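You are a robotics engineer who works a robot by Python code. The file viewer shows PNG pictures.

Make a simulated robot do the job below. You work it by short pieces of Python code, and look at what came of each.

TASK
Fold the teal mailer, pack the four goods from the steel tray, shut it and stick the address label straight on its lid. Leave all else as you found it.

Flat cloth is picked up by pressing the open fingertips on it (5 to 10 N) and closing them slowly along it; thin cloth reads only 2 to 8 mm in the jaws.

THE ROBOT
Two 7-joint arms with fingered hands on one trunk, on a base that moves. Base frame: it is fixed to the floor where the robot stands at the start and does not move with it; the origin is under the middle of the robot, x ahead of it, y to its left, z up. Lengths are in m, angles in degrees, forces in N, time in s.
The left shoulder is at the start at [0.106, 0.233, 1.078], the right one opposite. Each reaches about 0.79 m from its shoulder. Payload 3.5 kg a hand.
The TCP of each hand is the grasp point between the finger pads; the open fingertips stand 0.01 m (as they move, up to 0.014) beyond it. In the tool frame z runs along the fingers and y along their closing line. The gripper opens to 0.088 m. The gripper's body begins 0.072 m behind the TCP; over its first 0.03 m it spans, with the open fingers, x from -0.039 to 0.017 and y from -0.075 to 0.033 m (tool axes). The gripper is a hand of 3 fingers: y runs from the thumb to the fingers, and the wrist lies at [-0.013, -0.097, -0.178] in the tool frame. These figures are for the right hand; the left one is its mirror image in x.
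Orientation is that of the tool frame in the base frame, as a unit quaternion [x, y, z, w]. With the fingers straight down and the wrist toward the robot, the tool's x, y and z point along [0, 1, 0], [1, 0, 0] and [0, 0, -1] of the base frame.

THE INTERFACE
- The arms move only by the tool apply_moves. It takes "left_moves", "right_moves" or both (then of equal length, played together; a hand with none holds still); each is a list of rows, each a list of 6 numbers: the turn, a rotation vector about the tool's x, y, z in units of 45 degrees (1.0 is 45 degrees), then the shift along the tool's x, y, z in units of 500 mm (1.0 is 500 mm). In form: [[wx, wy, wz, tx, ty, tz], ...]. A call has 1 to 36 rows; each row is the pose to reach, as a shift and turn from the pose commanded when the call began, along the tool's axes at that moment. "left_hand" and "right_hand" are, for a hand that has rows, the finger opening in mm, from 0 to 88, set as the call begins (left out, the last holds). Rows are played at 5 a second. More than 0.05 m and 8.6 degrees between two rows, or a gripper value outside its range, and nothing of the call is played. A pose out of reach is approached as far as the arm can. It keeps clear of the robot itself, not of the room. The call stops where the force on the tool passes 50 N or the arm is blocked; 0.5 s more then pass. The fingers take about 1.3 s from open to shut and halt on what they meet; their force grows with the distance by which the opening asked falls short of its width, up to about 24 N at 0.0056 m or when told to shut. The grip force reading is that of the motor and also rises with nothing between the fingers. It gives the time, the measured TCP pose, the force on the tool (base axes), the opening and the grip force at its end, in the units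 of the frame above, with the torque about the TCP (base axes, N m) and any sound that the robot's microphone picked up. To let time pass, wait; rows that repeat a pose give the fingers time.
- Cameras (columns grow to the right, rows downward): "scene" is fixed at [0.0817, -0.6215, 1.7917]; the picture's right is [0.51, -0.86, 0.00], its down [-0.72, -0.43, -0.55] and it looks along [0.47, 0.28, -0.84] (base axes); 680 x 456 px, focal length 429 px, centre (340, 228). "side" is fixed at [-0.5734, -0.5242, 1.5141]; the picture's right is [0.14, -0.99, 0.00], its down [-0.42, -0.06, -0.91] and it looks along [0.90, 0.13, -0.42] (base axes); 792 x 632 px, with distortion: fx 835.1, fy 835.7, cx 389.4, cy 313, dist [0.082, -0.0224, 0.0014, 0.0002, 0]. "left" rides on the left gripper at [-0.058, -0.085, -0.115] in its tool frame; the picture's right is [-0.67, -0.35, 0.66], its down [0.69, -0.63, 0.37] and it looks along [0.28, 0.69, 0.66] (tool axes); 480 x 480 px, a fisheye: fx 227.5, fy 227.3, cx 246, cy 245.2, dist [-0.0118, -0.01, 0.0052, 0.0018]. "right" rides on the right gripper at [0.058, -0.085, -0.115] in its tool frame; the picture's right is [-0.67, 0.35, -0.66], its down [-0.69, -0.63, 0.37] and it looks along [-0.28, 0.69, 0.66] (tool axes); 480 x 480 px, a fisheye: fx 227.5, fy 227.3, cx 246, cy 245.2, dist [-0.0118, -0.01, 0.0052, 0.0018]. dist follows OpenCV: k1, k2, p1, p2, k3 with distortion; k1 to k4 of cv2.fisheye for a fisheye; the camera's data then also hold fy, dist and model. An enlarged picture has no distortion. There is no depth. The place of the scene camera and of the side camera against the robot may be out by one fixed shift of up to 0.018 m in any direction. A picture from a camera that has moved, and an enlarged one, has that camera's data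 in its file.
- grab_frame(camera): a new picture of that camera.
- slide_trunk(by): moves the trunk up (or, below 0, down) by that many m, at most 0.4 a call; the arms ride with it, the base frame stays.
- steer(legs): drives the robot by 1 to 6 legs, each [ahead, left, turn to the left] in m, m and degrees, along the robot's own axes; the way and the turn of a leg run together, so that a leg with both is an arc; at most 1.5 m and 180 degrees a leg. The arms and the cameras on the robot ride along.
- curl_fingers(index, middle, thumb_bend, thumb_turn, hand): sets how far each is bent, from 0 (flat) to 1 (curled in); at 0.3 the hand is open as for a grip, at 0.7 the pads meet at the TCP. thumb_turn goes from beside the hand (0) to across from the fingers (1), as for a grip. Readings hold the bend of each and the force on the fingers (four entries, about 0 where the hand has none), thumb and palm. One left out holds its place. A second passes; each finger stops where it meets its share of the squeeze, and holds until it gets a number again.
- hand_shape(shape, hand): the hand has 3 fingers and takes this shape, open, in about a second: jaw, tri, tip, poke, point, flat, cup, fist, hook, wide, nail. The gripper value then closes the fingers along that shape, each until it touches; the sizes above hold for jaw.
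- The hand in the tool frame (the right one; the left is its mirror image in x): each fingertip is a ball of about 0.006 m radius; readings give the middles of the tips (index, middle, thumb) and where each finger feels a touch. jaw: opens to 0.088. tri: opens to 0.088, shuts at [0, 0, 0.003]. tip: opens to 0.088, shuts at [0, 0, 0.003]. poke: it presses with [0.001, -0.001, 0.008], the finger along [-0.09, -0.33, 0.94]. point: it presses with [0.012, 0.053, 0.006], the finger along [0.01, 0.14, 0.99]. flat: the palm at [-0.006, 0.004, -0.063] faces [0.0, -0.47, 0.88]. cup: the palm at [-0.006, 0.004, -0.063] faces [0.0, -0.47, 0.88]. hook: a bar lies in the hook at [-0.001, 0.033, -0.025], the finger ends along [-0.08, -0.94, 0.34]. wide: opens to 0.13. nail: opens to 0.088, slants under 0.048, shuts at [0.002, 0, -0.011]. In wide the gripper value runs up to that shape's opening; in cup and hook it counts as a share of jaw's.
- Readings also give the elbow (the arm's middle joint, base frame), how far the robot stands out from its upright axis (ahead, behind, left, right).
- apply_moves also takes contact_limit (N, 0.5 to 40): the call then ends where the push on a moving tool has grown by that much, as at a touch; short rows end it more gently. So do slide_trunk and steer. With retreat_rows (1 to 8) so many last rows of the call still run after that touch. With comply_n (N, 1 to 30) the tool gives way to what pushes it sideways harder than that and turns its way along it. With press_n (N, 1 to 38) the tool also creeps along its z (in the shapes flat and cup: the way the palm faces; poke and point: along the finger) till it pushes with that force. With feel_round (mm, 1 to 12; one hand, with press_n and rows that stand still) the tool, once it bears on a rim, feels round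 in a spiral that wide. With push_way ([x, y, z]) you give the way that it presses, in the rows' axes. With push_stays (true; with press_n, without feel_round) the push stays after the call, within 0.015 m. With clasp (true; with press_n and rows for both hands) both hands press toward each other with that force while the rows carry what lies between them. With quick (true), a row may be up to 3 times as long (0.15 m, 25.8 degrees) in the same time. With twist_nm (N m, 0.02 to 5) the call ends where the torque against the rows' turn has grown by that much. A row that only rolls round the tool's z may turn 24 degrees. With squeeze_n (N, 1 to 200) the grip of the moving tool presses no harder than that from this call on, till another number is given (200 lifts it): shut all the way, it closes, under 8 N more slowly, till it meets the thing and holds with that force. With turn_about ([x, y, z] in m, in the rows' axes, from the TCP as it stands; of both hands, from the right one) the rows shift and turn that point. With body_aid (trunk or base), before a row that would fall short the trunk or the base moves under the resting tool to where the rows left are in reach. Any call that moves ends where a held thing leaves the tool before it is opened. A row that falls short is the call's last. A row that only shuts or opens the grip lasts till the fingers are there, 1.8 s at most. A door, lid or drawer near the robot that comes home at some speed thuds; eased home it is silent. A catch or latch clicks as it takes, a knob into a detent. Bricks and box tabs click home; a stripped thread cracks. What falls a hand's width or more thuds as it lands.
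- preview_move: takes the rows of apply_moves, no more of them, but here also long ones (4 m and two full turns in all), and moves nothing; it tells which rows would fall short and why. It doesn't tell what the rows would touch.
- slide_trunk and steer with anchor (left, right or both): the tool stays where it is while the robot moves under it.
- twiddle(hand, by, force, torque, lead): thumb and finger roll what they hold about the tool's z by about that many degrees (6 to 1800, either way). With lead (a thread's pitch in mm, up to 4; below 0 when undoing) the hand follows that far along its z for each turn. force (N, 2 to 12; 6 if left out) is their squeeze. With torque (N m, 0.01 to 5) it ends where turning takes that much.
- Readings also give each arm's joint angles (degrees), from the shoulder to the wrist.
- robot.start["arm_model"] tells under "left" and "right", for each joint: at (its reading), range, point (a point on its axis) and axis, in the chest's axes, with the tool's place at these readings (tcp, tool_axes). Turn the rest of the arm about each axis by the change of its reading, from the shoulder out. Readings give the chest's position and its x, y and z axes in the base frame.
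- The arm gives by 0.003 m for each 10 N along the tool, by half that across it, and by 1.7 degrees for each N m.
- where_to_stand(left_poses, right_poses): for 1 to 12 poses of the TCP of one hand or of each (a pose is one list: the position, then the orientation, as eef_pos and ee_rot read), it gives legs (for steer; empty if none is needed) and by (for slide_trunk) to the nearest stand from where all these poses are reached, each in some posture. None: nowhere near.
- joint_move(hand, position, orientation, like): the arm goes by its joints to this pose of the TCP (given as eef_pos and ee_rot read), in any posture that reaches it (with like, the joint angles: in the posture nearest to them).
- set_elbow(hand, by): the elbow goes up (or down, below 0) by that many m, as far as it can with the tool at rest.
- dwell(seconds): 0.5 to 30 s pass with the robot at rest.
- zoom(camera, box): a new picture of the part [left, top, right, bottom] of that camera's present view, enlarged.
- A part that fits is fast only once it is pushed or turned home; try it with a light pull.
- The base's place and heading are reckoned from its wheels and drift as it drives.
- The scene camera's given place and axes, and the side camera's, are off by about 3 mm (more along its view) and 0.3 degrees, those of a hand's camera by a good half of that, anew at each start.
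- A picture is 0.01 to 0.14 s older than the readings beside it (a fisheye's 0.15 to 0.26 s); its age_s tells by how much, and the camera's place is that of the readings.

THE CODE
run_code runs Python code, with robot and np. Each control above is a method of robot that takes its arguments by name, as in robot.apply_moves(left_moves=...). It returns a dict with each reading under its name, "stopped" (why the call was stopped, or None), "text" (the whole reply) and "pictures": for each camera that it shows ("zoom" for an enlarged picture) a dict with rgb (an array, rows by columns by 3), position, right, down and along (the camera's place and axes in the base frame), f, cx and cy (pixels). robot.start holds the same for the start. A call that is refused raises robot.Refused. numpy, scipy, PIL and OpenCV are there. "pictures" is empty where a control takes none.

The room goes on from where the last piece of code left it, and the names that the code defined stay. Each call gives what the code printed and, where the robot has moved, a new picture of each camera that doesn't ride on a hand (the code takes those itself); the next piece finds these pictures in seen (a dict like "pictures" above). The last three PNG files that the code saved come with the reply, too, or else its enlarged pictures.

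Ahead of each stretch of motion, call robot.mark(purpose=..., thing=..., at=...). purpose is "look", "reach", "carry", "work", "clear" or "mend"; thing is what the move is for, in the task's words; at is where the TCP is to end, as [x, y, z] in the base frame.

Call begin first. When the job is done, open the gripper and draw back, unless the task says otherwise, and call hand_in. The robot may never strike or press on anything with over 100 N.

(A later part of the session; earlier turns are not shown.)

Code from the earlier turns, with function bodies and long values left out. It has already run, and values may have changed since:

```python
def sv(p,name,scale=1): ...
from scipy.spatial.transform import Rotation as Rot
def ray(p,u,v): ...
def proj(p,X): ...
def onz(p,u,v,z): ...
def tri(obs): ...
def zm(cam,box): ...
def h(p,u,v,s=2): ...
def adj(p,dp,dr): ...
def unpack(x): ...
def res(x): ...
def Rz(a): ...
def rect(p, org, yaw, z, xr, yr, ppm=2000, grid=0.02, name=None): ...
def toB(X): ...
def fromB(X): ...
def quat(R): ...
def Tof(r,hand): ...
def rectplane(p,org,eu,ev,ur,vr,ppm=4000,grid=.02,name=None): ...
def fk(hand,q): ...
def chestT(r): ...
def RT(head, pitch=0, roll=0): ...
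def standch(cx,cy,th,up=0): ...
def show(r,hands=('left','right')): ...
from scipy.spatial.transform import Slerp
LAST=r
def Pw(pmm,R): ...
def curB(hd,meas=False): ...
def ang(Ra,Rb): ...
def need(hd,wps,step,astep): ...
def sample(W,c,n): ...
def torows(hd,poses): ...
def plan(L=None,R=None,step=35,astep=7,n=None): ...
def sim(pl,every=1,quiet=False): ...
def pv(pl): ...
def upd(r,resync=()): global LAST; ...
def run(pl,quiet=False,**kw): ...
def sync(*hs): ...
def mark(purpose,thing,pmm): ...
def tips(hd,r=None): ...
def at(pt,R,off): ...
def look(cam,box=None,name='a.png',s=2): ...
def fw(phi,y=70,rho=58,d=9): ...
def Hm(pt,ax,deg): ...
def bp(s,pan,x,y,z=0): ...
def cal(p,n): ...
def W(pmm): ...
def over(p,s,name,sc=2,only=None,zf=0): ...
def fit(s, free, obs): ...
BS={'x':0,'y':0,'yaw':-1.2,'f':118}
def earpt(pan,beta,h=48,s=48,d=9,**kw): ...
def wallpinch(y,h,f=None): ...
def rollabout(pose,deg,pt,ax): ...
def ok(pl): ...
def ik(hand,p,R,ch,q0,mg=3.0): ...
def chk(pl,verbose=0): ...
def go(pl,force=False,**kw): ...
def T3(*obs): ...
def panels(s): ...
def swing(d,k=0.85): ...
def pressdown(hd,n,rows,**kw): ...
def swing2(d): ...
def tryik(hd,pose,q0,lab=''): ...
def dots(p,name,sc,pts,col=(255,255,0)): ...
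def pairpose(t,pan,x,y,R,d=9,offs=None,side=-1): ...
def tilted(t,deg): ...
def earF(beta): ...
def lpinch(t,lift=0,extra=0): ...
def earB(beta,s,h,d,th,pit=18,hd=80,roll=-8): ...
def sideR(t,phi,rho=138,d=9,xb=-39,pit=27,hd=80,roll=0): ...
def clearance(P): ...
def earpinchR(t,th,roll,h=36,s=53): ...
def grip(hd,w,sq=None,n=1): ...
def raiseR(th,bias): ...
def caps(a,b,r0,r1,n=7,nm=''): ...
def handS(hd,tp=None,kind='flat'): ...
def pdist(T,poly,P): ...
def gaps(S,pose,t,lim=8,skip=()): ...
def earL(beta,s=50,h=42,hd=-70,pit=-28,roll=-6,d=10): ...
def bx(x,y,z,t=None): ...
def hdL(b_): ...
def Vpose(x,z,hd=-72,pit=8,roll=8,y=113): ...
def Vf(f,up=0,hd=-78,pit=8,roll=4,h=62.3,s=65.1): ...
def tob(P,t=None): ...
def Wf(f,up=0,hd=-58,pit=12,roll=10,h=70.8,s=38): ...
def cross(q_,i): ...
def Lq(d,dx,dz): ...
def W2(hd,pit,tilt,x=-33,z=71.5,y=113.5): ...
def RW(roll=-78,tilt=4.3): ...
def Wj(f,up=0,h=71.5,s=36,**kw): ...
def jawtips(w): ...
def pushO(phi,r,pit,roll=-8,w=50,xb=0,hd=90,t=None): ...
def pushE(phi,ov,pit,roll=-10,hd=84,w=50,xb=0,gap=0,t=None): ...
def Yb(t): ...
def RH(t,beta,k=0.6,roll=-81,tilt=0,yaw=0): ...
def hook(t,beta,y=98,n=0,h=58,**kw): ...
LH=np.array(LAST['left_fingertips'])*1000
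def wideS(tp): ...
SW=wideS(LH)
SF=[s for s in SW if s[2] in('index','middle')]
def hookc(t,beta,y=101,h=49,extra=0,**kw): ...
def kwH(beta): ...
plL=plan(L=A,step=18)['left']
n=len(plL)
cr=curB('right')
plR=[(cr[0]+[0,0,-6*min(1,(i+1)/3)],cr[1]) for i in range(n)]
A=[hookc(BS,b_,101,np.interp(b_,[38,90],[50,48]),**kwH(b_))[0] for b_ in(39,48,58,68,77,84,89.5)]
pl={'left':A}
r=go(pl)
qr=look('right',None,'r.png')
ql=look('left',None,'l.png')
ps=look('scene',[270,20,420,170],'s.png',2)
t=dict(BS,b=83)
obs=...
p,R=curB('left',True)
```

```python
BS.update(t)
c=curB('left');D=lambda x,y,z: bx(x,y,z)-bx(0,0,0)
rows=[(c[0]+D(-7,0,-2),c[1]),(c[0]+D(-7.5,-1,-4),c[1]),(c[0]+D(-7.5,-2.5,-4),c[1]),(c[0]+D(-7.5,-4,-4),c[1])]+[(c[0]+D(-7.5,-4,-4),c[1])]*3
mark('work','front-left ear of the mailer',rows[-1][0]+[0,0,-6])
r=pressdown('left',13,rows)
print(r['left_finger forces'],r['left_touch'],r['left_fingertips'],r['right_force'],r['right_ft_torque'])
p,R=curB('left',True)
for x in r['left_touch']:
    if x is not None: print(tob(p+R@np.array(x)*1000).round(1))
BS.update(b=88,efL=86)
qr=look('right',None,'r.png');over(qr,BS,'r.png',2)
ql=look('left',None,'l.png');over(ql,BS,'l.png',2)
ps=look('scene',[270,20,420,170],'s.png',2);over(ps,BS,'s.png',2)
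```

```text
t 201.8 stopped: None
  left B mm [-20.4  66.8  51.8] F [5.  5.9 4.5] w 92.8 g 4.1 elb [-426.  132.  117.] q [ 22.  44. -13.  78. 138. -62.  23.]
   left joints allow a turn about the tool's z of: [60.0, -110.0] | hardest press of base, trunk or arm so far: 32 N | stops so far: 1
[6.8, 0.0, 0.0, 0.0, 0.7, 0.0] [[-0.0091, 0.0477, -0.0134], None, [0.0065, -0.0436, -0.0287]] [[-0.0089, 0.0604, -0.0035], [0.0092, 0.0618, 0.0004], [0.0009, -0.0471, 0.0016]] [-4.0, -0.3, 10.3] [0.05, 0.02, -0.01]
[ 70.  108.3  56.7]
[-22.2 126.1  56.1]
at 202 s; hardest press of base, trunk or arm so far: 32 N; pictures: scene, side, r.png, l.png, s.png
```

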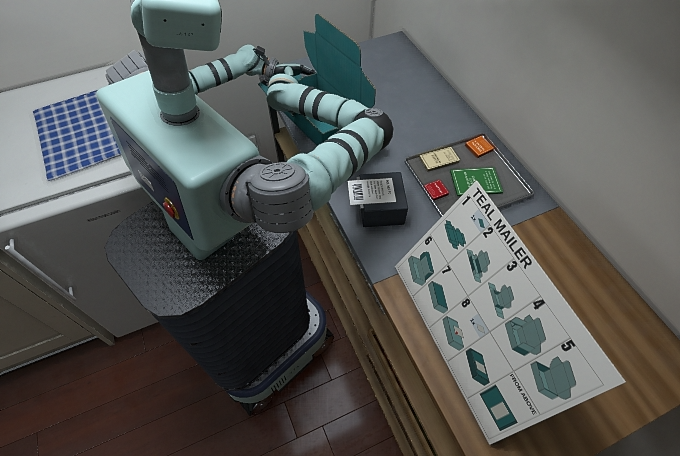

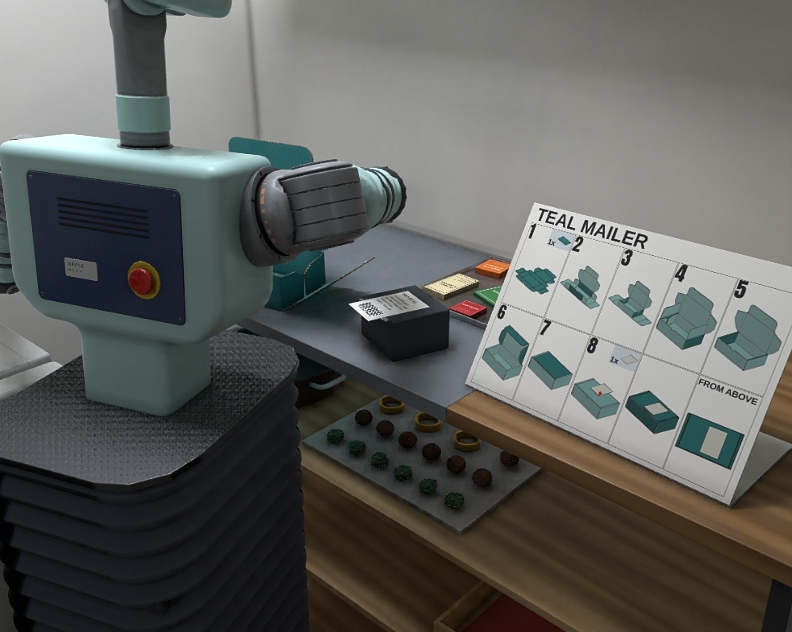

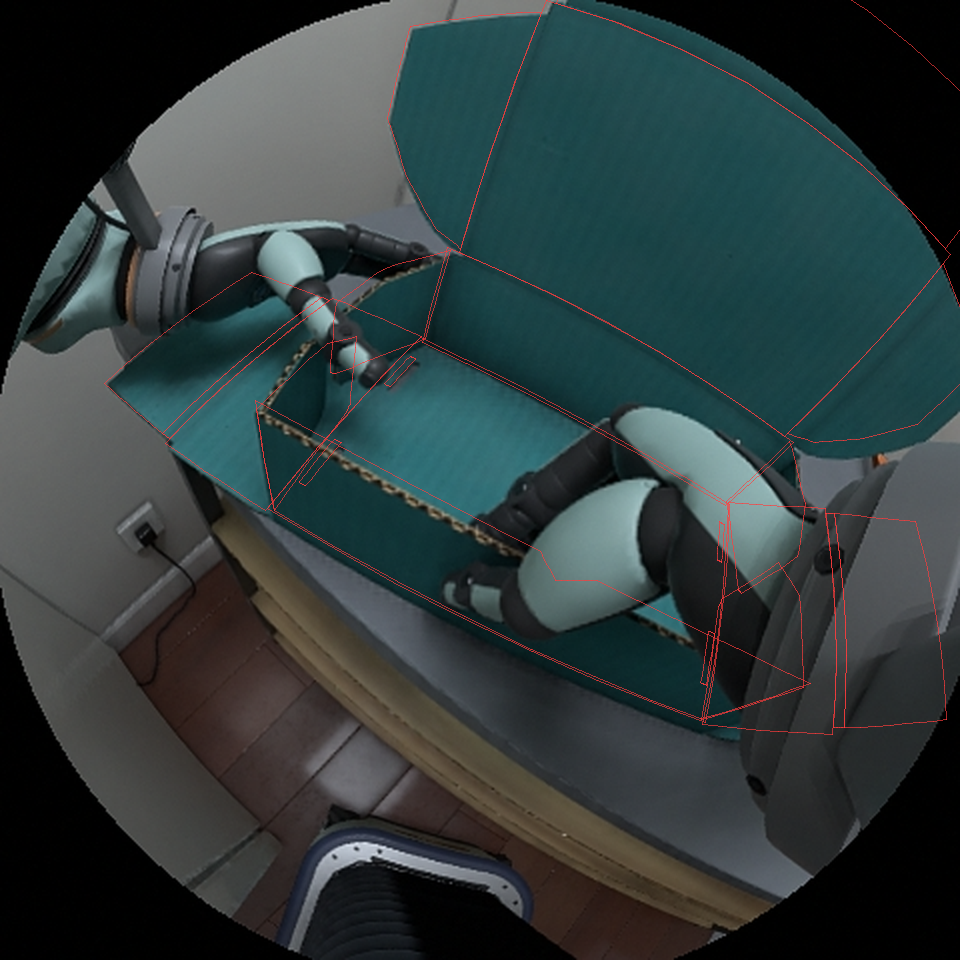

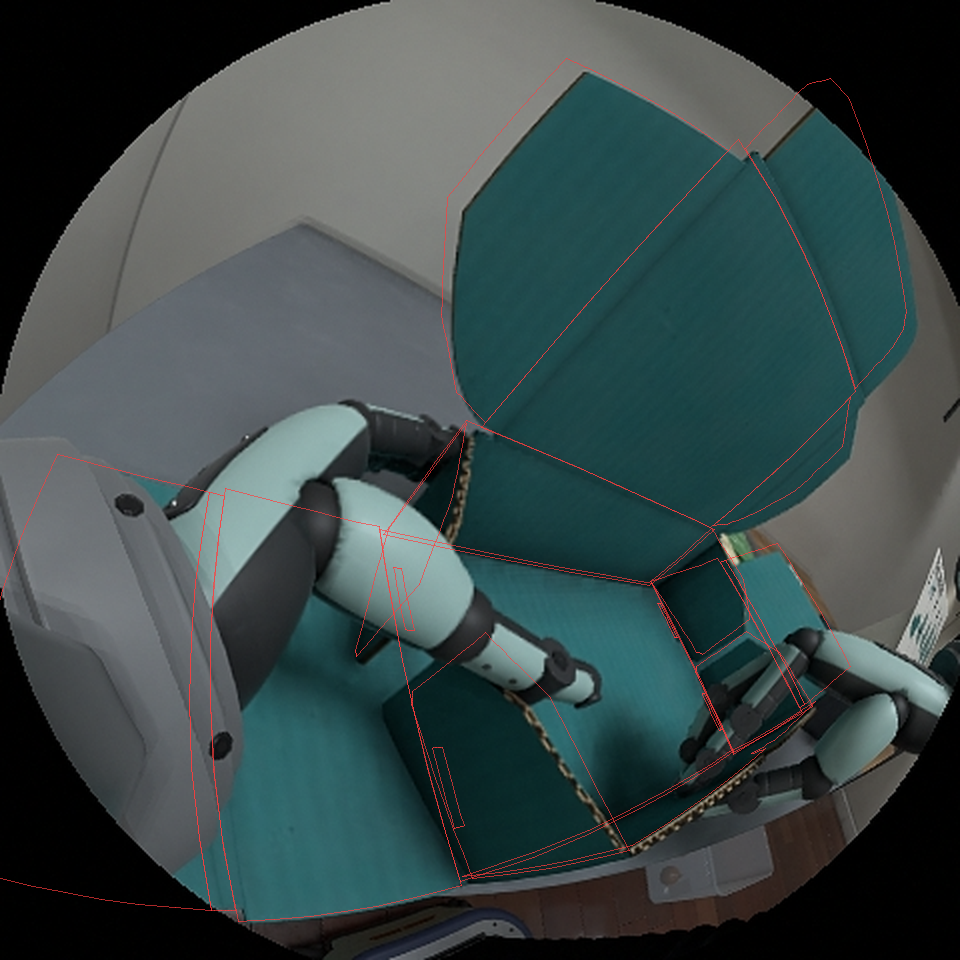

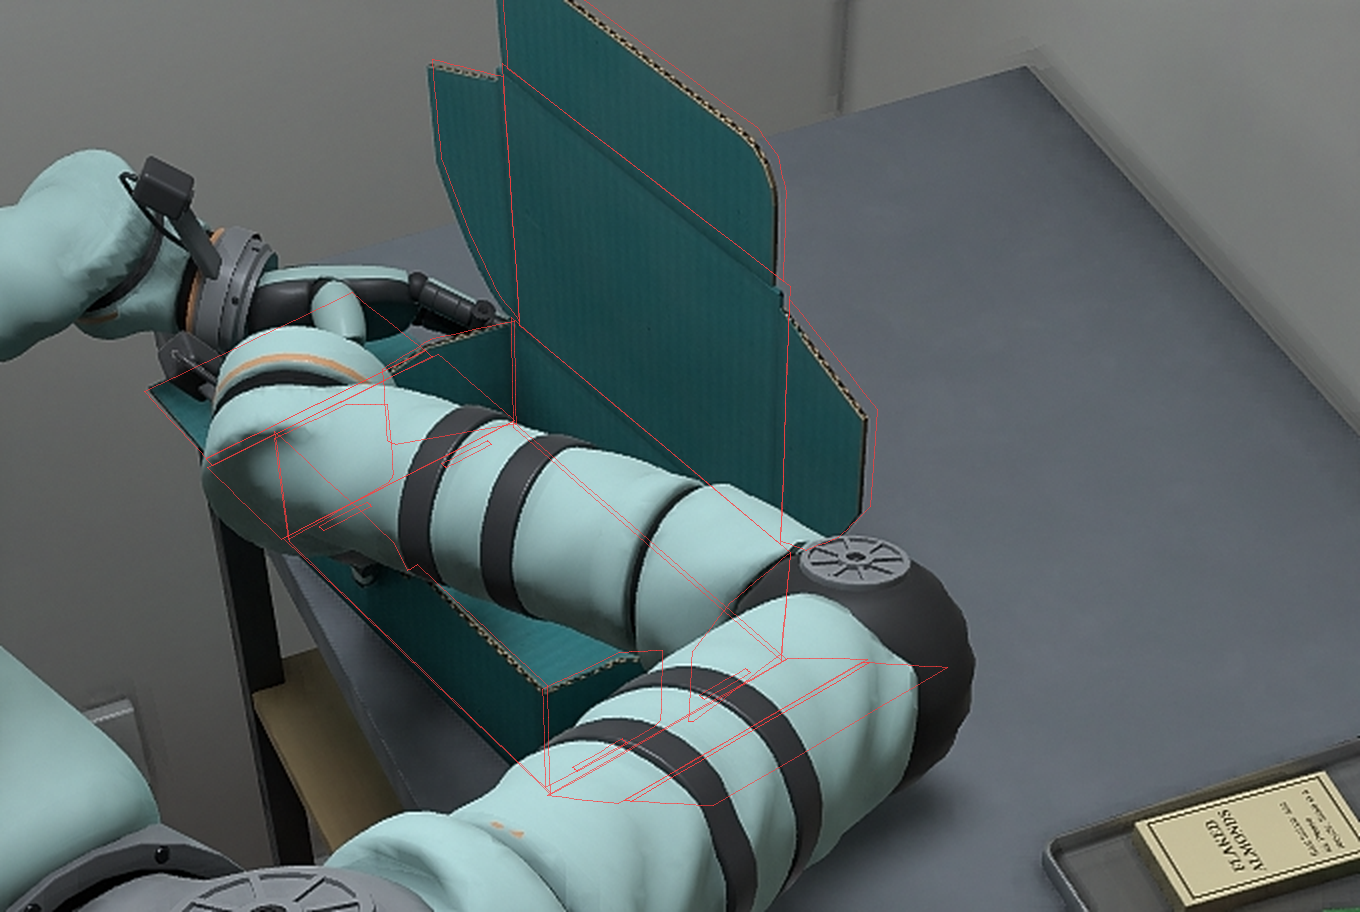

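```python
print('\n'.join(l for l in LAST['text'].split('\n') if l.startswith('left')))
ch=chestT(LAST)
def RA(t,tilt,hd=-90,pit=0):
    return Rot.from_rotvec(Yb(t)*np.radians(-tilt)).as_matrix()@RT(t['yaw']+hd,pit,0)
q=LAST['left_joint angles']
for tilt,hd,pit in[(58,-90,0),(58,-90,-15),(58,-90,15),(45,-90,0),(30,-90,0),(30,-80,0),(8,-75,0),(8,-90,0)]:
    beta=90-(58-tilt);u=dict(BS,b=beta,ebL=90)
    po=(bp(u,'ebL',74+45,113+44,-1.5),RA(BS,tilt,hd,pit))
    tryik('left',po,[30,40,-20,70,100,-40,0],'%d %d %d'%(tilt,hd,pit))
```

```text
left_eef_pos: [0.9722, 0.0312, 0.9023]
left_ee_rot: [0.606, 0.468, -0.557, 0.322]
left_force: [7.5, 2.0, 4.5]
left_mean force: [8.83, 2.11, 5.58]
left_still pressing with: 13
left_ft_torque: [0.03, -0.13, 0.16]
left_gripper_width: 0.0928
left_grip_force: 4.1
left_shape: fingers
left_bend: [0.2, 0.22, 0.33, 0.99]
left_finger forces: [6.8, 0.0, 0.0, 0.0, 0.7, 0.0]
left_fingertips: [[-0.0089, 0.0604, -0.0035], [0.0092, 0.0618, 0.0004], [0.0009, -0.0471, 0.0016]]
left_touch: [[-0.0091, 0.0477, -0.0134], -, [0.0065, -0.0436, -0.0287]]
left_joint angles: [22.5, 44.1, -12.8, 78.3, 138.3, -61.5, 23.4]
left_elbow: [0.6759, 0.3163, 0.9678]
left joints allow a turn about the tool's z of: [60.0, -110.0]
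58 -90 0 err 0 0 [ 19.  55. -19. 104.  98. -40. -94.] elb [-466.  162.  147.] wr [-179.  144.  151.] d 406 {'fridge': 125}
58 -90 -15 err 0 0 [ 22.  58. -28. 113.  53. -39. -50.] elb [-459.  172.  162.] wr [-183.   92.  161.] d 371 {}
58 -90 15 err 0 0 [  20.   45.   -8.   92.  125.  -65. -112.] elb [-445.  137.  117.] wr [-164.  192.  135.] d 451 {'fridge': 94}
45 -90 0 err 0 0 [ 27.  52. -17. 100. 100. -60. -76.] elb [-426.  164.  153.] wr [-141.  153.  190.] d 423 {}
30 -90 0 err 0 0 [ 39.  52. -23.  89. 110. -77. -63.] elb [-373.  167.  179.] wr [-89. 166. 222.] d 460 {}
30 -80 0 err 0 0 [ 36.  52. -21.  92. 105. -69. -57.] elb [-388.  167.  171.] wr [-104.  164.  214.] d 449 {}
8 -75 0 err 0 0 [ 53.  47. -28.  70. 116. -90. -40.] elb [-310.  151.  205.] wr [-27. 182. 238.] d 513 {}
8 -90 0 err 0 0 [ 59.  46. -34.  61. 127. -99. -52.] elb [-286.  144.  225.] wr [ -2. 188. 242.] d 536 {}
at 202 s; hardest press of base, trunk or arm so far: 32 N; pictures: none, as the robot has not moved
```

```python
BS.update(b=90,lid=2,efL=76,ebL=68)
def jawtipsL(w): return jawtips(w)*[-1,1,1]
EAR=85
def earpin(t,beta,s=20,h=42,tau=64,ear=EAR):
    u=dict(t,b=beta,ebL=ear);T=panels(u)['ebL'][0]
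    up=T[:3,0];out=T[:3,1];nin=T[:3,2]
    z=-out*np.sin(np.radians(tau))-up*np.cos(np.radians(tau));R=np.stack([np.cross(nin,z),nin,z],1)
    return at(bp(u,'ebL',74+h,113+s,-1.5),R,[0,0,2]),u
S0L=handS('left',jawtipsL(3),'jaw');S64L=handS('left',jawtipsL(64),'jaw')
q=[55,47,-30,65,120,-95,-45]
for beta in(39,50,62,75,88):
    po,u=earpin(BS,beta);u['efL']=79
    print(beta,tob(po[0]).round(),{k:v for k,v in gaps(S0L,po,u,10).items() if not k.startswith('ebL')});q=tryik('left',po,q)
po,u=earpin(BS,39);u['ebL']=67
for d in(0,20,40,60): print(d,gaps(S64L,(po[0]-po[1][:,2]*d,po[1]),u,12))
sync('left')
LH2=np.array(LAST['left_fingertips'])*1000;SW2=wideS(LH2)
c=curB('left')
out=[(c[0]+D(4,1,16),c[1]),hookc(BS,72,103,48,**kwH(72))[0],hookc(BS,55,106,48,**kwH(55))[0],hookc(BS,42,112,48,**kwH(42))[0],hook(BS,39,135,5,49,**kwH(39))[0],hook(BS,39,165,-25,49,**kwH(39))[0]]
pl=plan(L=out,step=22)
for p_ in pl['left']: print(tob(p_[0]).round(),tob(p_[0]+p_[1]@LH2[2]).round(),tob(p_[0]+p_[1]@LH2[0]).round())
print(chk(pl))
pre=(po[0]-po[1][:,2]*75+D(0,6,0),po[1]);print(ang(out[-1][1],pre[1]),tob(pre[0]))
```

```text
39 [ 94. 115.  45.] {'b:middle': 7}
 err 0 0 [  57.   41.  -27.   54.  124. -100.  -63.] elb [-280.  130.  206.] wr [ -2. 203. 214.] d 549 {}
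50 [ 85. 115.  48.] {'b:middle': 7}
 err 0 0 [ 47.  44. -22.  70. 118. -89. -69.] elb [-323.  145.  181.] wr [-42. 194. 210.] d 514 {}
62 [ 75. 115.  50.] {'b:middle': 7}
 err 0 0 [ 38.  45. -16.  82. 111. -79. -77.] elb [-364.  146.  153.] wr [-83. 183. 197.] d 481 {}
75 [ 64. 115.  49.] {'b:middle': 7}
 err 0 0 [ 28.  42.  -9.  91. 105. -70. -89.] elb [-403.  132.  120.] wr [-123.  173.  172.] d 453 {'fridge': 102}
88 [ 54. 115.  45.] {'b:middle': 7, 'efL:palm': 7}
 err 0 0 [  19.   36.   -2.   96.  102.  -64. -105.] elb [-433.  104.   87.] wr [-157.  165.  139.] d 438 {'fridge': 65}
0 {'b:middle': 10}
20 {}
40 {}
60 {}
[28. 98. 68.] [-19.  97.  74.] [ 89. 100.  68.]
[ 42. 102.  69.] [ -3. 100.  80.] [103. 103.  63.]
[ 55. 104.  68.] [ 11. 103.  84.] [115. 105.  55.]
[ 67. 107.  65.] [ 24. 106.  85.] [125. 108.  46.]
[ 74. 117.  63.] [ 33. 116.  86.] [130. 118.  39.]
[ 73. 136.  65.] [ 33. 135.  90.] [129. 137.  40.]
[ 65. 150.  76.] [ 24. 149. 101.] [120. 151.  51.]
[ 56. 164.  87.] [ 15. 163. 112.] [112. 165.  62.]
left n 8 err 0.0 margin 19 (5, 7) maxstep 7 end q [ 43.  55. -27.  58. 145. -83.  52.] elb [-365.  175.  199.] {'fridge': 103, 'table': 104}
True
140.0371581044878 [ 76.9461 126.7749 118.2371]
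at 202 s; hardest press of base, trunk or arm so far: 32 N; pictures: none, as the robot has not moved
```

```python
mark('mend','back-left ear of the mailer',pre[0])
r=go(pl);print(curB('left')[0]-curB('left',True)[0],r['left_fingertips'],r['right_force']);sync('left')
BS.update(b=39)
c=curB('left');sl=Slerp([0,1],Rot.from_matrix([c[1],pre[1]]))
pl=plan(L=[(bx(52,168,120),sl(0.3).as_matrix()),(bx(62,145,132),sl(0.7).as_matrix()),pre],astep=8.3)
for p_ in pl['left']:
    g=gaps(S64L,p_,BS,15)
    if g: print(tob(p_[0]).round(),g)
print(chk(pl,verbose=3),ok(pl))
qr=look('right',None,'r.png');over(qr,BS,'r.png',2)
```

```text
left n 8 err 0.0 margin 19 (5, 7) maxstep 7 end q [ 43.  55. -27.  58. 145. -83.  52.] elb [-365.  175.  199.] {'fridge': 103, 'table': 104}
t 202.6 stopped: stopped in row 2 (left hand): the held thing left the tool; the commanded pose is now the measured one
  left B mm [-19.1  67.4  53.1] F [ 3.5  4.  -1. ] w 97.7 g 2.1 elb [-430.  134.  118.] q [ 22.  44. -13.  78. 138. -62.  23.]
   left joints allow a turn about the tool's z of: [60.0, -110.0] | hardest press of base, trunk or arm so far: 32 N | stops so far: 1 | stopped in row 2 (left hand): the held thing left the tool; the commanded pose is now the measured one
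[0. 0. 0.] [[-0.005, 0.0647, -0.0062], [0.0092, 0.0618, 0.0004], [-0.0017, -0.0475, 0.0025]] [-2.9, -1.6, 3.7]
[ 29. 112.  67.] {'efL:thumb': 8, 'ebL:index': -8, 'ebL:middle': -8}
[ 35. 127.  81.] {'ebL:index': 1, 'ebL:middle': -8}
[ 41. 141.  95.] {'ebL:index': 14, 'ebL:middle': 2}
   0 [-17.  83.  67.] [ 27.  44. -12.  72. 141. -70.  19.] [-409.  141.  128.]
   3 [-10. 131. 109.] [ 42.  47. -12.  55. 149. -94.   7.] [-352.  157.  176.]
   6 [ -2. 137. 124.] [  52.   46.  -13.   46.  149. -108.   -6.] [-313.  154.  207.]
   9 [  5. 127. 130.] [  56.   45.  -14.   49.  144. -114.  -18.] [-297.  150.  220.]
   12 [ 15. 118. 127.] [  57.   44.  -14.   55.  136. -116.  -32.] [-289.  145.  220.]
   15 [ 27. 109. 118.] [  56.   42.  -13.   65.  126. -116.  -46.] [-288.  138.  209.]
left n 16 err 0.0 margin 14 (5, 4) maxstep 8 end q [  56.   42.  -13.   65.  126. -116.  -46.] elb [-288.  138.  209.] {'fridge': 107, 'table': 104}
True True
at 203 s; hardest press of base, trunk or arm so far: 32 N; pictures: scene, side, r.png
```

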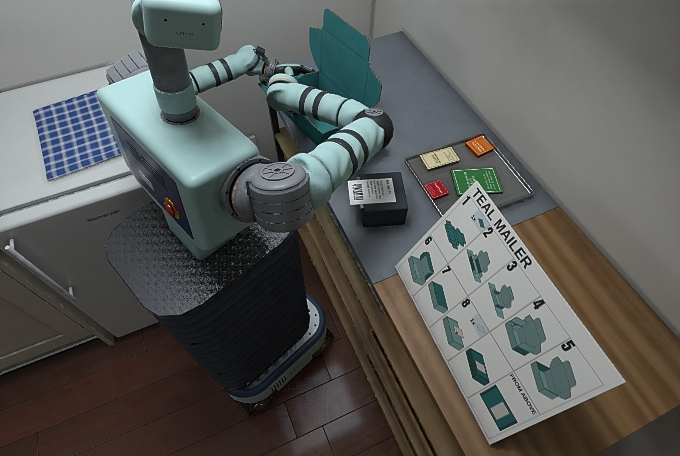

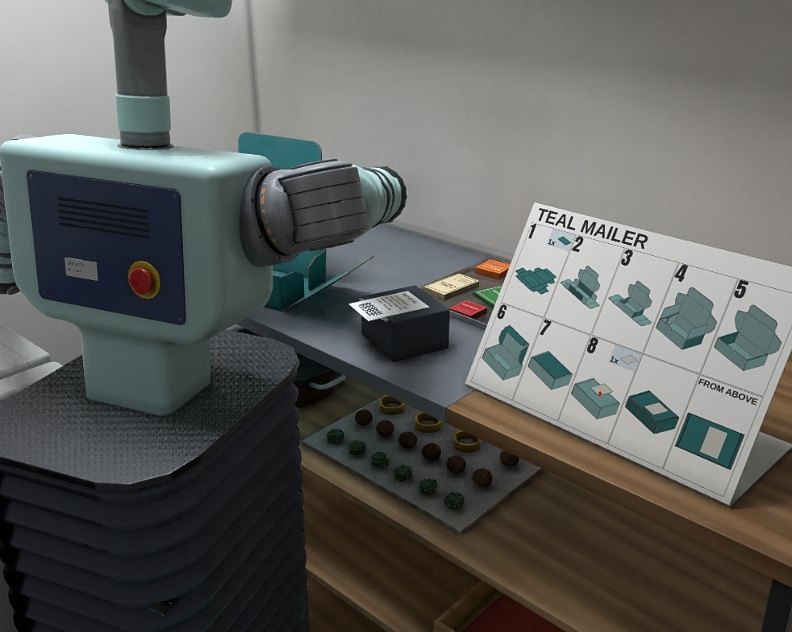

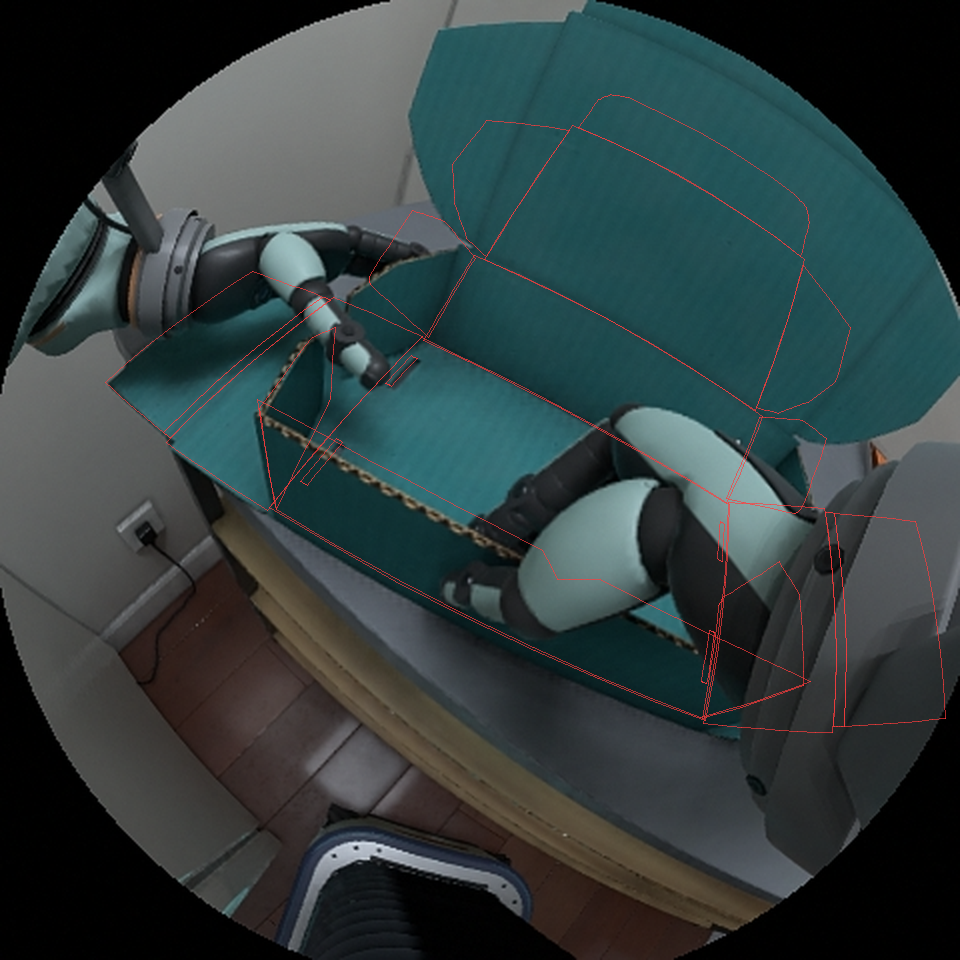

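```python
sync('left','right');c=curB('left');cr=curB('right')
out[0]=(c[0]+D(4,1,15),c[1])
pl=plan(L=out,step=22);n=len(pl['left'])
pl['right']=[(cr[0]+[0,0,-4],cr[1])]*n
r=go(pl);print(r['left_fingertips'],r['right_finger forces'])
qr=look('right',None,'r.png');over(qr,BS,'r.png',2)
ql=look('left',None,'l.png');over(ql,BS,'l.png',2)
```

```text
left n 8 err 0.0 margin 19 (5, 7) maxstep 7 end q [ 44.  54. -27.  58. 145. -83.  52.] elb [-365.  176.  199.] {'fridge': 104, 'table': 104}
right n 8 err 0.0 margin 21 (7, 0) maxstep 1 end q [ 84.  11. -84.  93.  64. -88. 151.] elb [ -39. -382.  260.] {}
  ! left off by 3.6 mm 0.3 deg
  ! right off by 3.9 mm 0.2 deg
t 204.8 stopped: None
  left B mm [ -5.2 137.6  85.9] F [ 0.6 -0.2 -0.2] w 92.0 g 0.1 elb [-371.  176.  199.] q [ 42.  56. -27.  61. 145. -82.  53.]
  right B mm [-94.8 -26.1  43.8] F [-1.1 -2.   8.9] w 0.0 g 24.1 elb [ -35. -384.  265.] q [ 85.  11. -84.  94.  64. -89. 152.]
   left joints allow a turn about the tool's z of: [60.0, -60.0] | right joints allow a turn about the tool's z of: [30.0, -180.0] | hardest press of base, trunk or arm so far: 32 N | stops so far: 1
[[-0.0114, 0.0578, -0.0028], [0.0092, 0.0618, 0.0004], [-0.0017, -0.0475, 0.0025]] [15.8, 8.1, 0.0, 0.0, 25.2, 0.0]
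at 205 s; hardest press of base, trunk or arm so far: 32 N; pictures: scene, side, r.png, l.png
```

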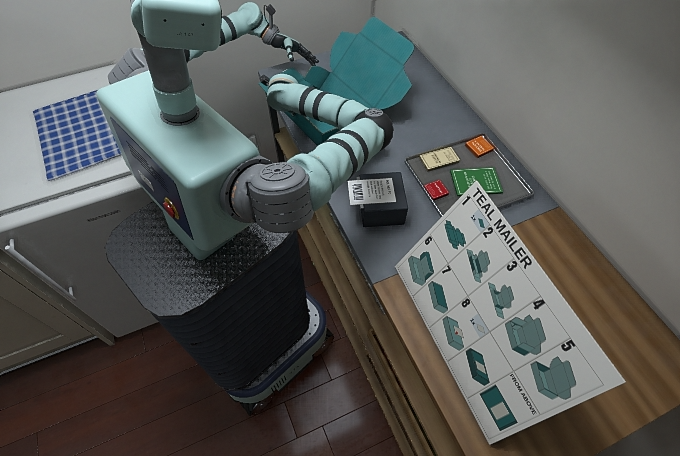

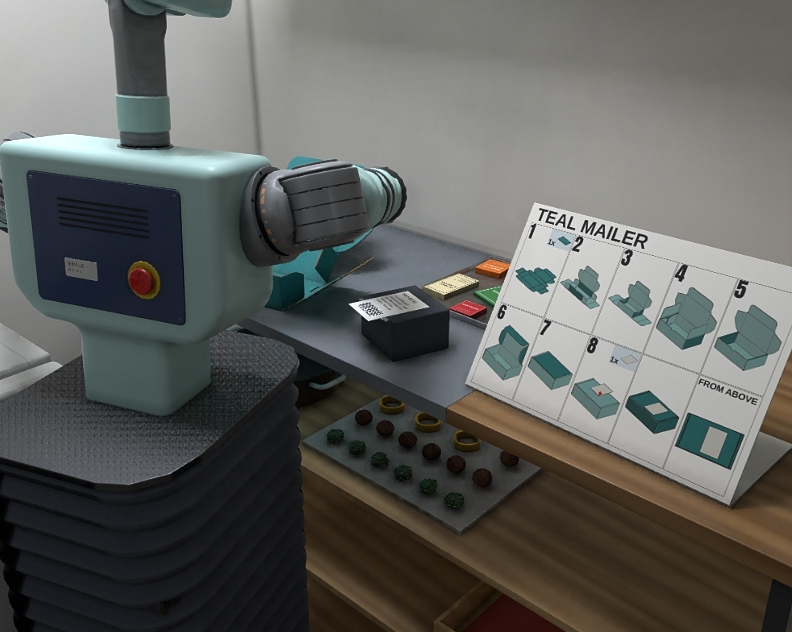

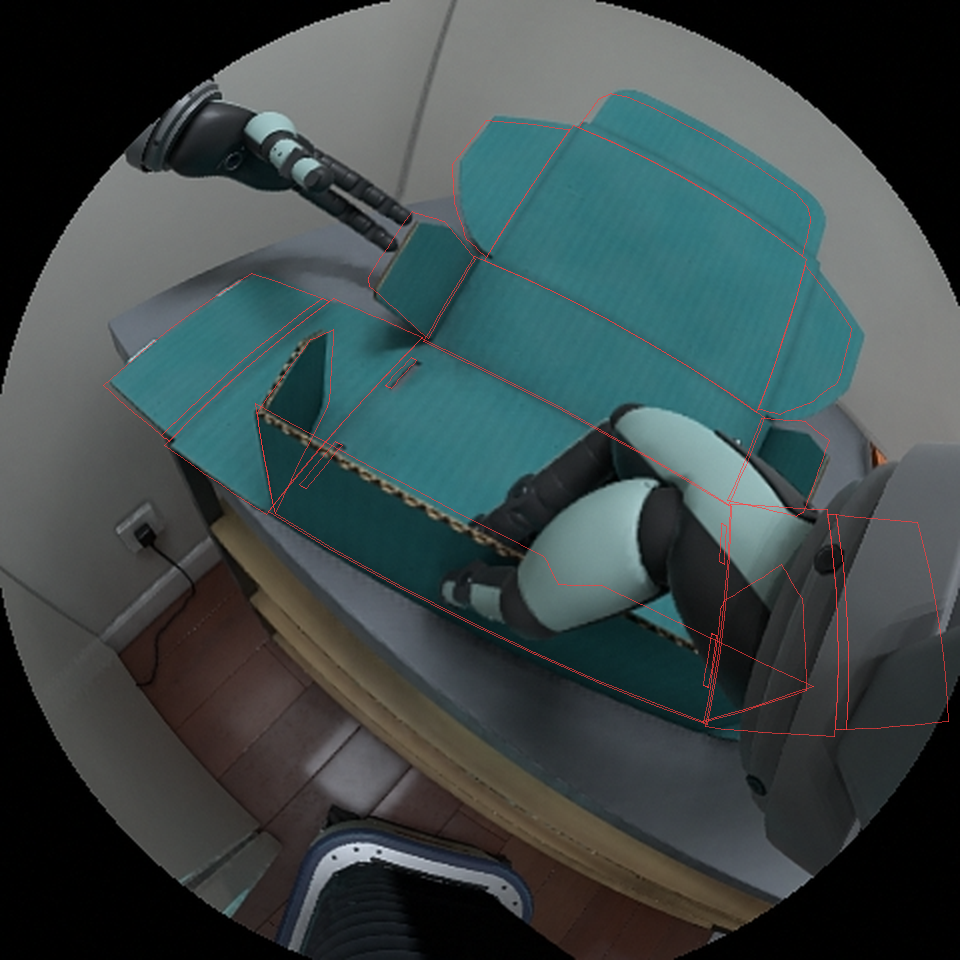

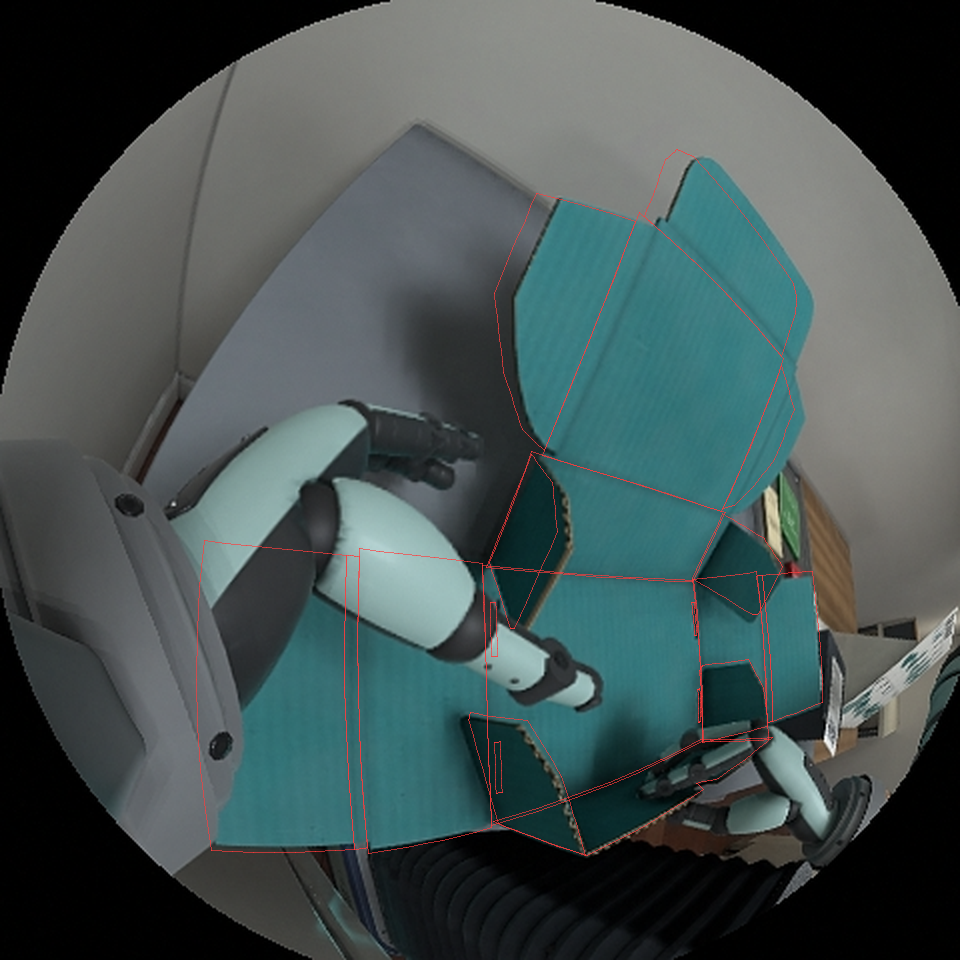

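```python
t=dict(BS,b=42)
obs=[(qr,2,'f',-144.5,113,-1.5,257,413),(qr,2,'oL',-69,260,0,108,384),(qr,2,'b',75.5,113,0,429,339),(qr,2,'efL',-126,184,0,327,334),(qr,2,'dL',261,166,0,493,117),(qr,2,'ebL',125,184,0,419,223),(qr,2,'ebL',80,184,0,377,293),
     (ql,2,'b',75.5,-111.5,0,696,579),(ql,2,'f',-144.5,113,-1.5,586,854),(ql,2,'lid',288.5,105.5,0,660,220),(ql,2,'oL',-76,186.5,0,357,848),(ql,2,'b',142.5,113,0,537,456),(ql,2,'efL',-81,184,0,463,718),(ql,2,'efL',-126,184,0,525,722),(ql,2,'dL',261,166,0,559,199),(ql,2,'ebL',125,184,0,572,545),(ql,2,'b',75.5,113,0,491,566)]
fit(t,['x','y','yaw','b','f','ebL','efL','lid'],obs);BS.update(t)
EAR=83
po,u=earpin(BS,BS['b'],ear=EAR)
pre=(po[0]-po[1][:,2]*70+D(0,4,0),po[1])
sync('left');c=curB('left');sl=Slerp([0,1],Rot.from_matrix([c[1],pre[1]]))
pl=plan(L=[(bx(52,165,120),sl(0.3).as_matrix()),(bx(60,140,132),sl(0.72).as_matrix()),pre,po],astep=8.3,step=26)
for p_ in pl['left']:
    g=gaps(S64L,p_,BS,12)
    if g: print(tob(p_[0]).round(),g)
mark('mend','back-left ear of the mailer',po[0])
r=go(pl,left_hand=64)
print(r['left_finger forces'],r['left_shape'],r['left_fingertips'])
qr=look('right',None,'r.png');over(qr,BS,'r.png',2)
ql=look('left',None,'l.png');over(ql,BS,'l.png',2)
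```

```text
{'x': -18.5, 'y': -34.3, 'yaw': 13.0, 'b': 43.0, 'f': 91.4, 'ebL': 72.6, 'efL': 71.9, 'lid': 0.1} res [2.5 0.9 1.5 2.7 1.7 3.1 2.6 4.7 1.8 2.  5.9 2.6 2.1 1.5 2.3 2.  0.5]
[ 91. 116.  47.] {'b:middle': 11}
left n 21 err 0.0 margin 18 (5, 3) maxstep 6 end q [  52.   35.  -12.   58.  117. -108.  -63.] elb [-283.  115.  177.] {}
t 209.5 stopped: None
  left B mm [43.6 99.8 46.5] F [ 1.  -0.2 -0.1] w 62.8 g 0.0 elb [-286.  113.  176.] q [  51.   35.  -11.   60.  116. -108.  -62.]
   left joints allow a turn about the tool's z of: [160.0, -160.0] | hardest press of base, trunk or arm so far: 32 N | stops so far: 1
[0.0, 0.0, 0.0, 0.1, 0.0, 0.1] jaw [[-0.0059, 0.0376, 0.003], [0.0088, 0.0379, 0.0032], [-0.0003, -0.0377, 0.0013]]
at 210 s; hardest press of base, trunk or arm so far: 32 N; pictures: scene, side, r.png, l.png
```

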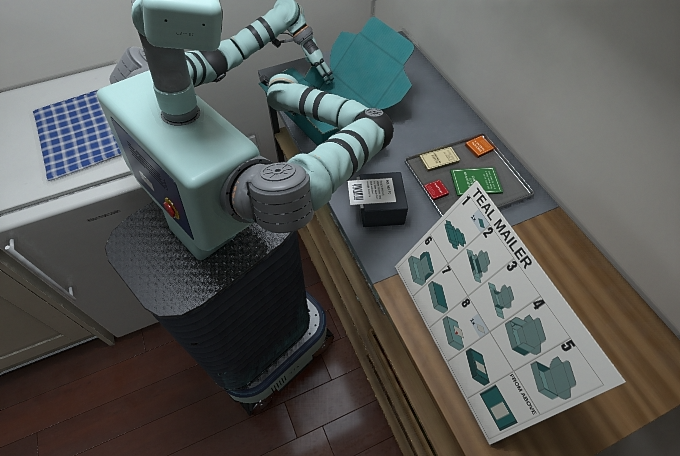

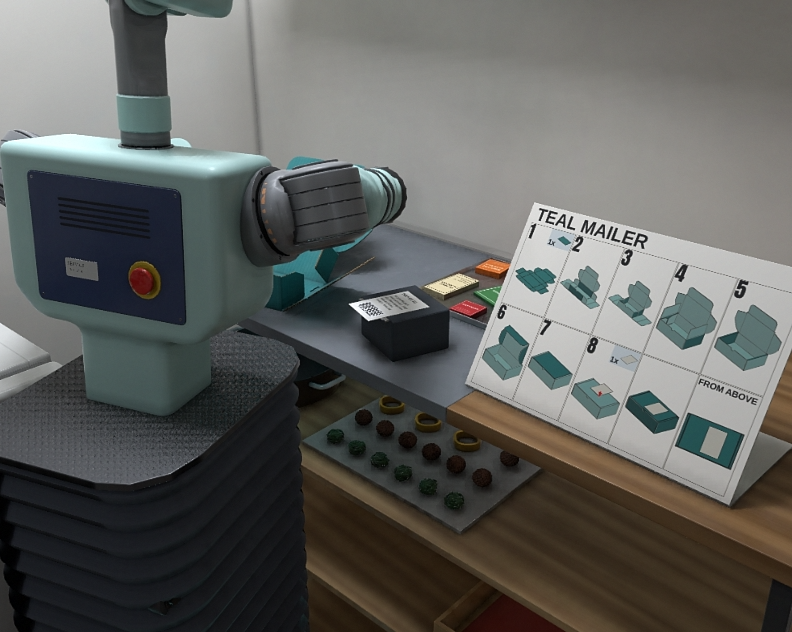

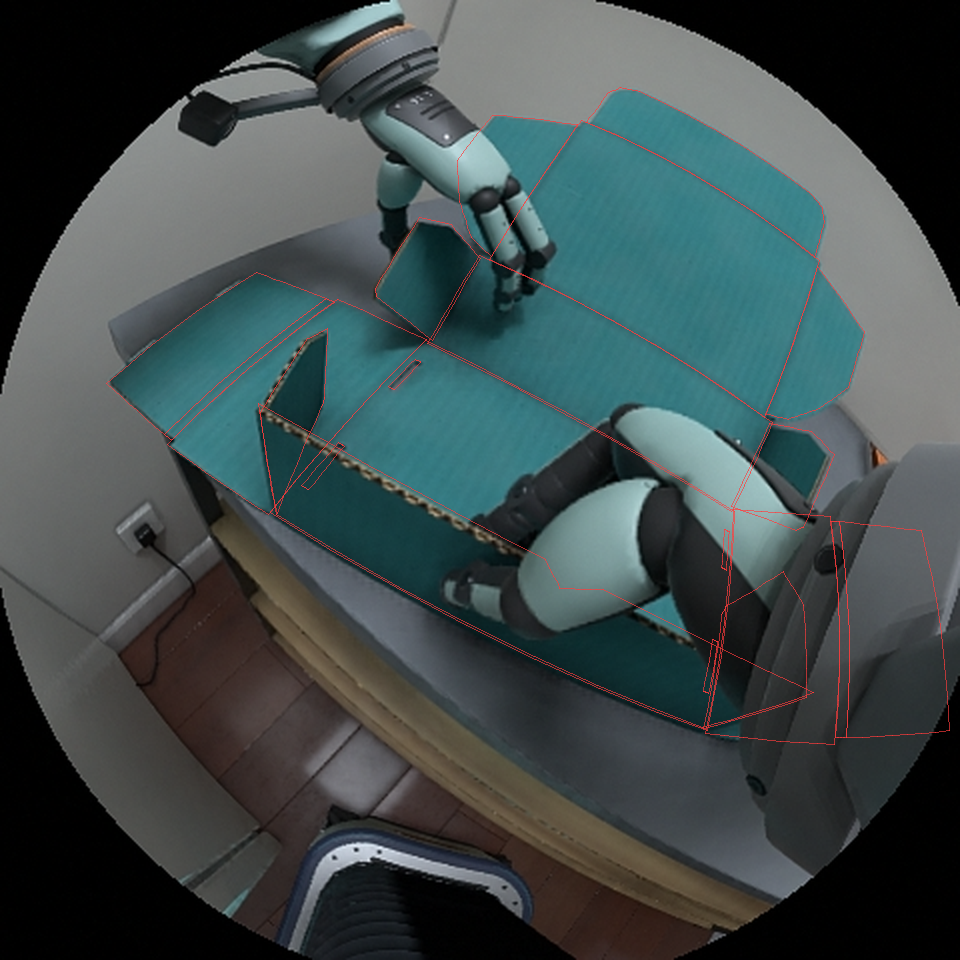

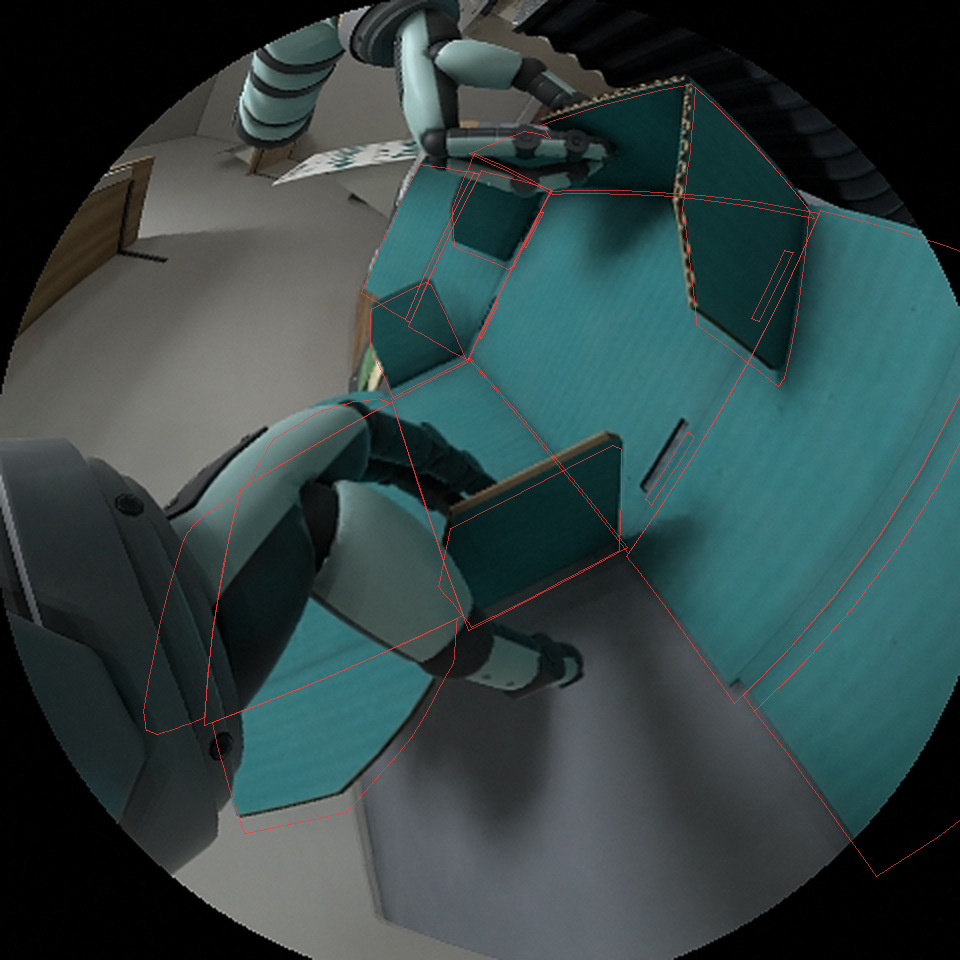

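```python
t=dict(BS)
obs=[(ql,2,'base',24,109.5,0,683,421),(ql,2,'base',54,109.5,0,643,488),(ql,2,'f',-144.5,113,-1.5,686,79),(ql,2,'efL',-81,184,-1.5,778,371),(ql,2,'efL',-126,184,-1.5,695,309),(ql,2,'ebL',80,184,-1.5,611,435),(ql,2,'ebL',125,184,-1.5,451,514),(ql,2,'b',75.5,-111.5,0,468,359),(ql,2,'oL',75.5,186.5,0,731,684),(ql,2,'dL',261,166,0,239,817),(ql,2,'dL',207,166,0,344,793),(ql,2,'base',-73,-111.5,0,550,192)]
fit(t,['x','y','yaw','b','ebL','efL'],obs)
BL_=dict(t)
A=[earpin(BL_,b_,ear=EAR)[0] for b_ in np.linspace(BL_['b'],88,8)]
print(tob(A[0][0])-tob(curB('left')[0]))
chk({'left':A},verbose=1)
```

```text
{'x': -18.8, 'y': -40.8, 'yaw': 13.3, 'b': 43.6, 'ebL': 71.4, 'efL': 70.0} res [0.4 0.2 1.5 1.  0.3 0.7 0.8 2.  0.3 0.9 0.6 0.9]
[-2.8341 -5.7956  0.1714]
   0 [42. 92. 47.] [  50.   35.  -11.   61.  115. -107.  -62.] [-288.  114.  171.]
   1 [37. 91. 48.] [  45.   35.   -8.   70.  112. -103.  -65.] [-310.  116.  152.]
   2 [32. 90. 49.] [ 40.  34.  -5.  76. 109. -99. -69.] [-330.  114.  135.]
   3 [27. 89. 50.] [ 36.  33.  -2.  82. 106. -95. -74.] [-349.  108.  118.]
   4 [22. 88. 49.] [ 31.  31.   1.  87. 103. -91. -80.] [-366.   98.  101.]
   5 [17. 86. 48.] [ 27.  29.   4.  91. 101. -88. -87.] [-381.   86.   86.]
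   6 [12. 85. 47.] [ 23.  26.   7.  93. 100. -85. -95.] [-395.   72.   72.]
   7 [ 7. 84. 45.] [  20.   23.   10.   95.  100.  -82. -103.] [-407.   55.   59.]
left n 8 err 0.0 margin 46 (2, 7) maxstep 9 end q [  20.   23.   10.   95.  100.  -82. -103.] elb [-407.   55.   59.] {'fridge': 44}
at 210 s; hardest press of base, trunk or arm so far: 32 N; pictures: none, as the robot has not moved
```

```python
def elbq(hd,pose,q,dz):
    # self-motion till the elbow is dz higher
    ch=chestT(LAST);q,e,er,pt=ik(hd,*Pw(*pose),ch,np.array(q,float));z0=pt[3][2]
    for it in range(200):
        best=None
        for j in(2,):
            for s in(1,-1):
                q2=q.copy();q2[j]+=3*s;q2,e,er,p2=ik(hd,*Pw(*pose),ch,q2)
                if best is None or (p2[3][2]-best[1])*np.sign(dz)>0: best=(q2,p2[3][2])
        q=best[0]
        if abs(best[1]-z0)*1000>=abs(dz): break
    return q
def chkq(hd,poses,q):
    old=LAST[hd+'_joint angles'];LAST[hd+'_joint angles']=list(q)
    try: return chk({hd:poses},verbose=3)
    finally: LAST[hd+'_joint angles']=old
for dz in(70,110):
    q=elbq('left',curB('left'),LAST['left_joint angles'],dz);print(dz,q.round());chkq('left',A,q)
z=cal(zm('right',[170,90,300,190]),'right');over(z,BS,'z.png',2);dots(z,'z.png',2,tips('left'))
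z2=look('left',None,'l.png');over(z2,BL_,'l.png',2);dots(z2,'l.png',2,np.concatenate([tips('left'),tips('right')]))
```

```text
70 [ 63.  52. -53.  59. 142. -81. -78.]
   0 [42. 92. 47.] [ 62.  52. -52.  62. 140. -79. -77.] [-299.  163.  246.]
   3 [27. 89. 50.] [ 47.  60. -43.  83. 128. -57. -91.] [-367.  187.  224.]
   6 [12. 85. 47.] [  31.   60.  -32.   94.  121.  -41. -111.] [-423.  183.  186.]
left n 8 err 0.0 margin 24 (5, 0) maxstep 9 end q [  25.   57.  -27.   96.  120.  -38. -120.] elb [-440.  173.  166.] {}
110 [ 72.  56. -76.  59. 158. -72. -88.]
   0 [42. 92. 47.] [ 72.  57. -76.  62. 156. -69. -88.] [-291.  169.  289.]
   3 [27. 89. 50.] [  61.   67.  -68.   84.  146.  -44. -105.] [-355.  198.  280.]
   6 [12. 85. 47.] [  43.   69.  -53.   95.  142.  -28. -129.] [-410.  203.  242.]
left n 8 err 0.0 margin 8 (5, 0) maxstep 9 end q [  35.   67.  -45.   96.  141.  -26. -138.] elb [-428.  198.  218.] {}
at 210 s; hardest press of base, trunk or arm so far: 32 N; pictures: z.png, l.png
```

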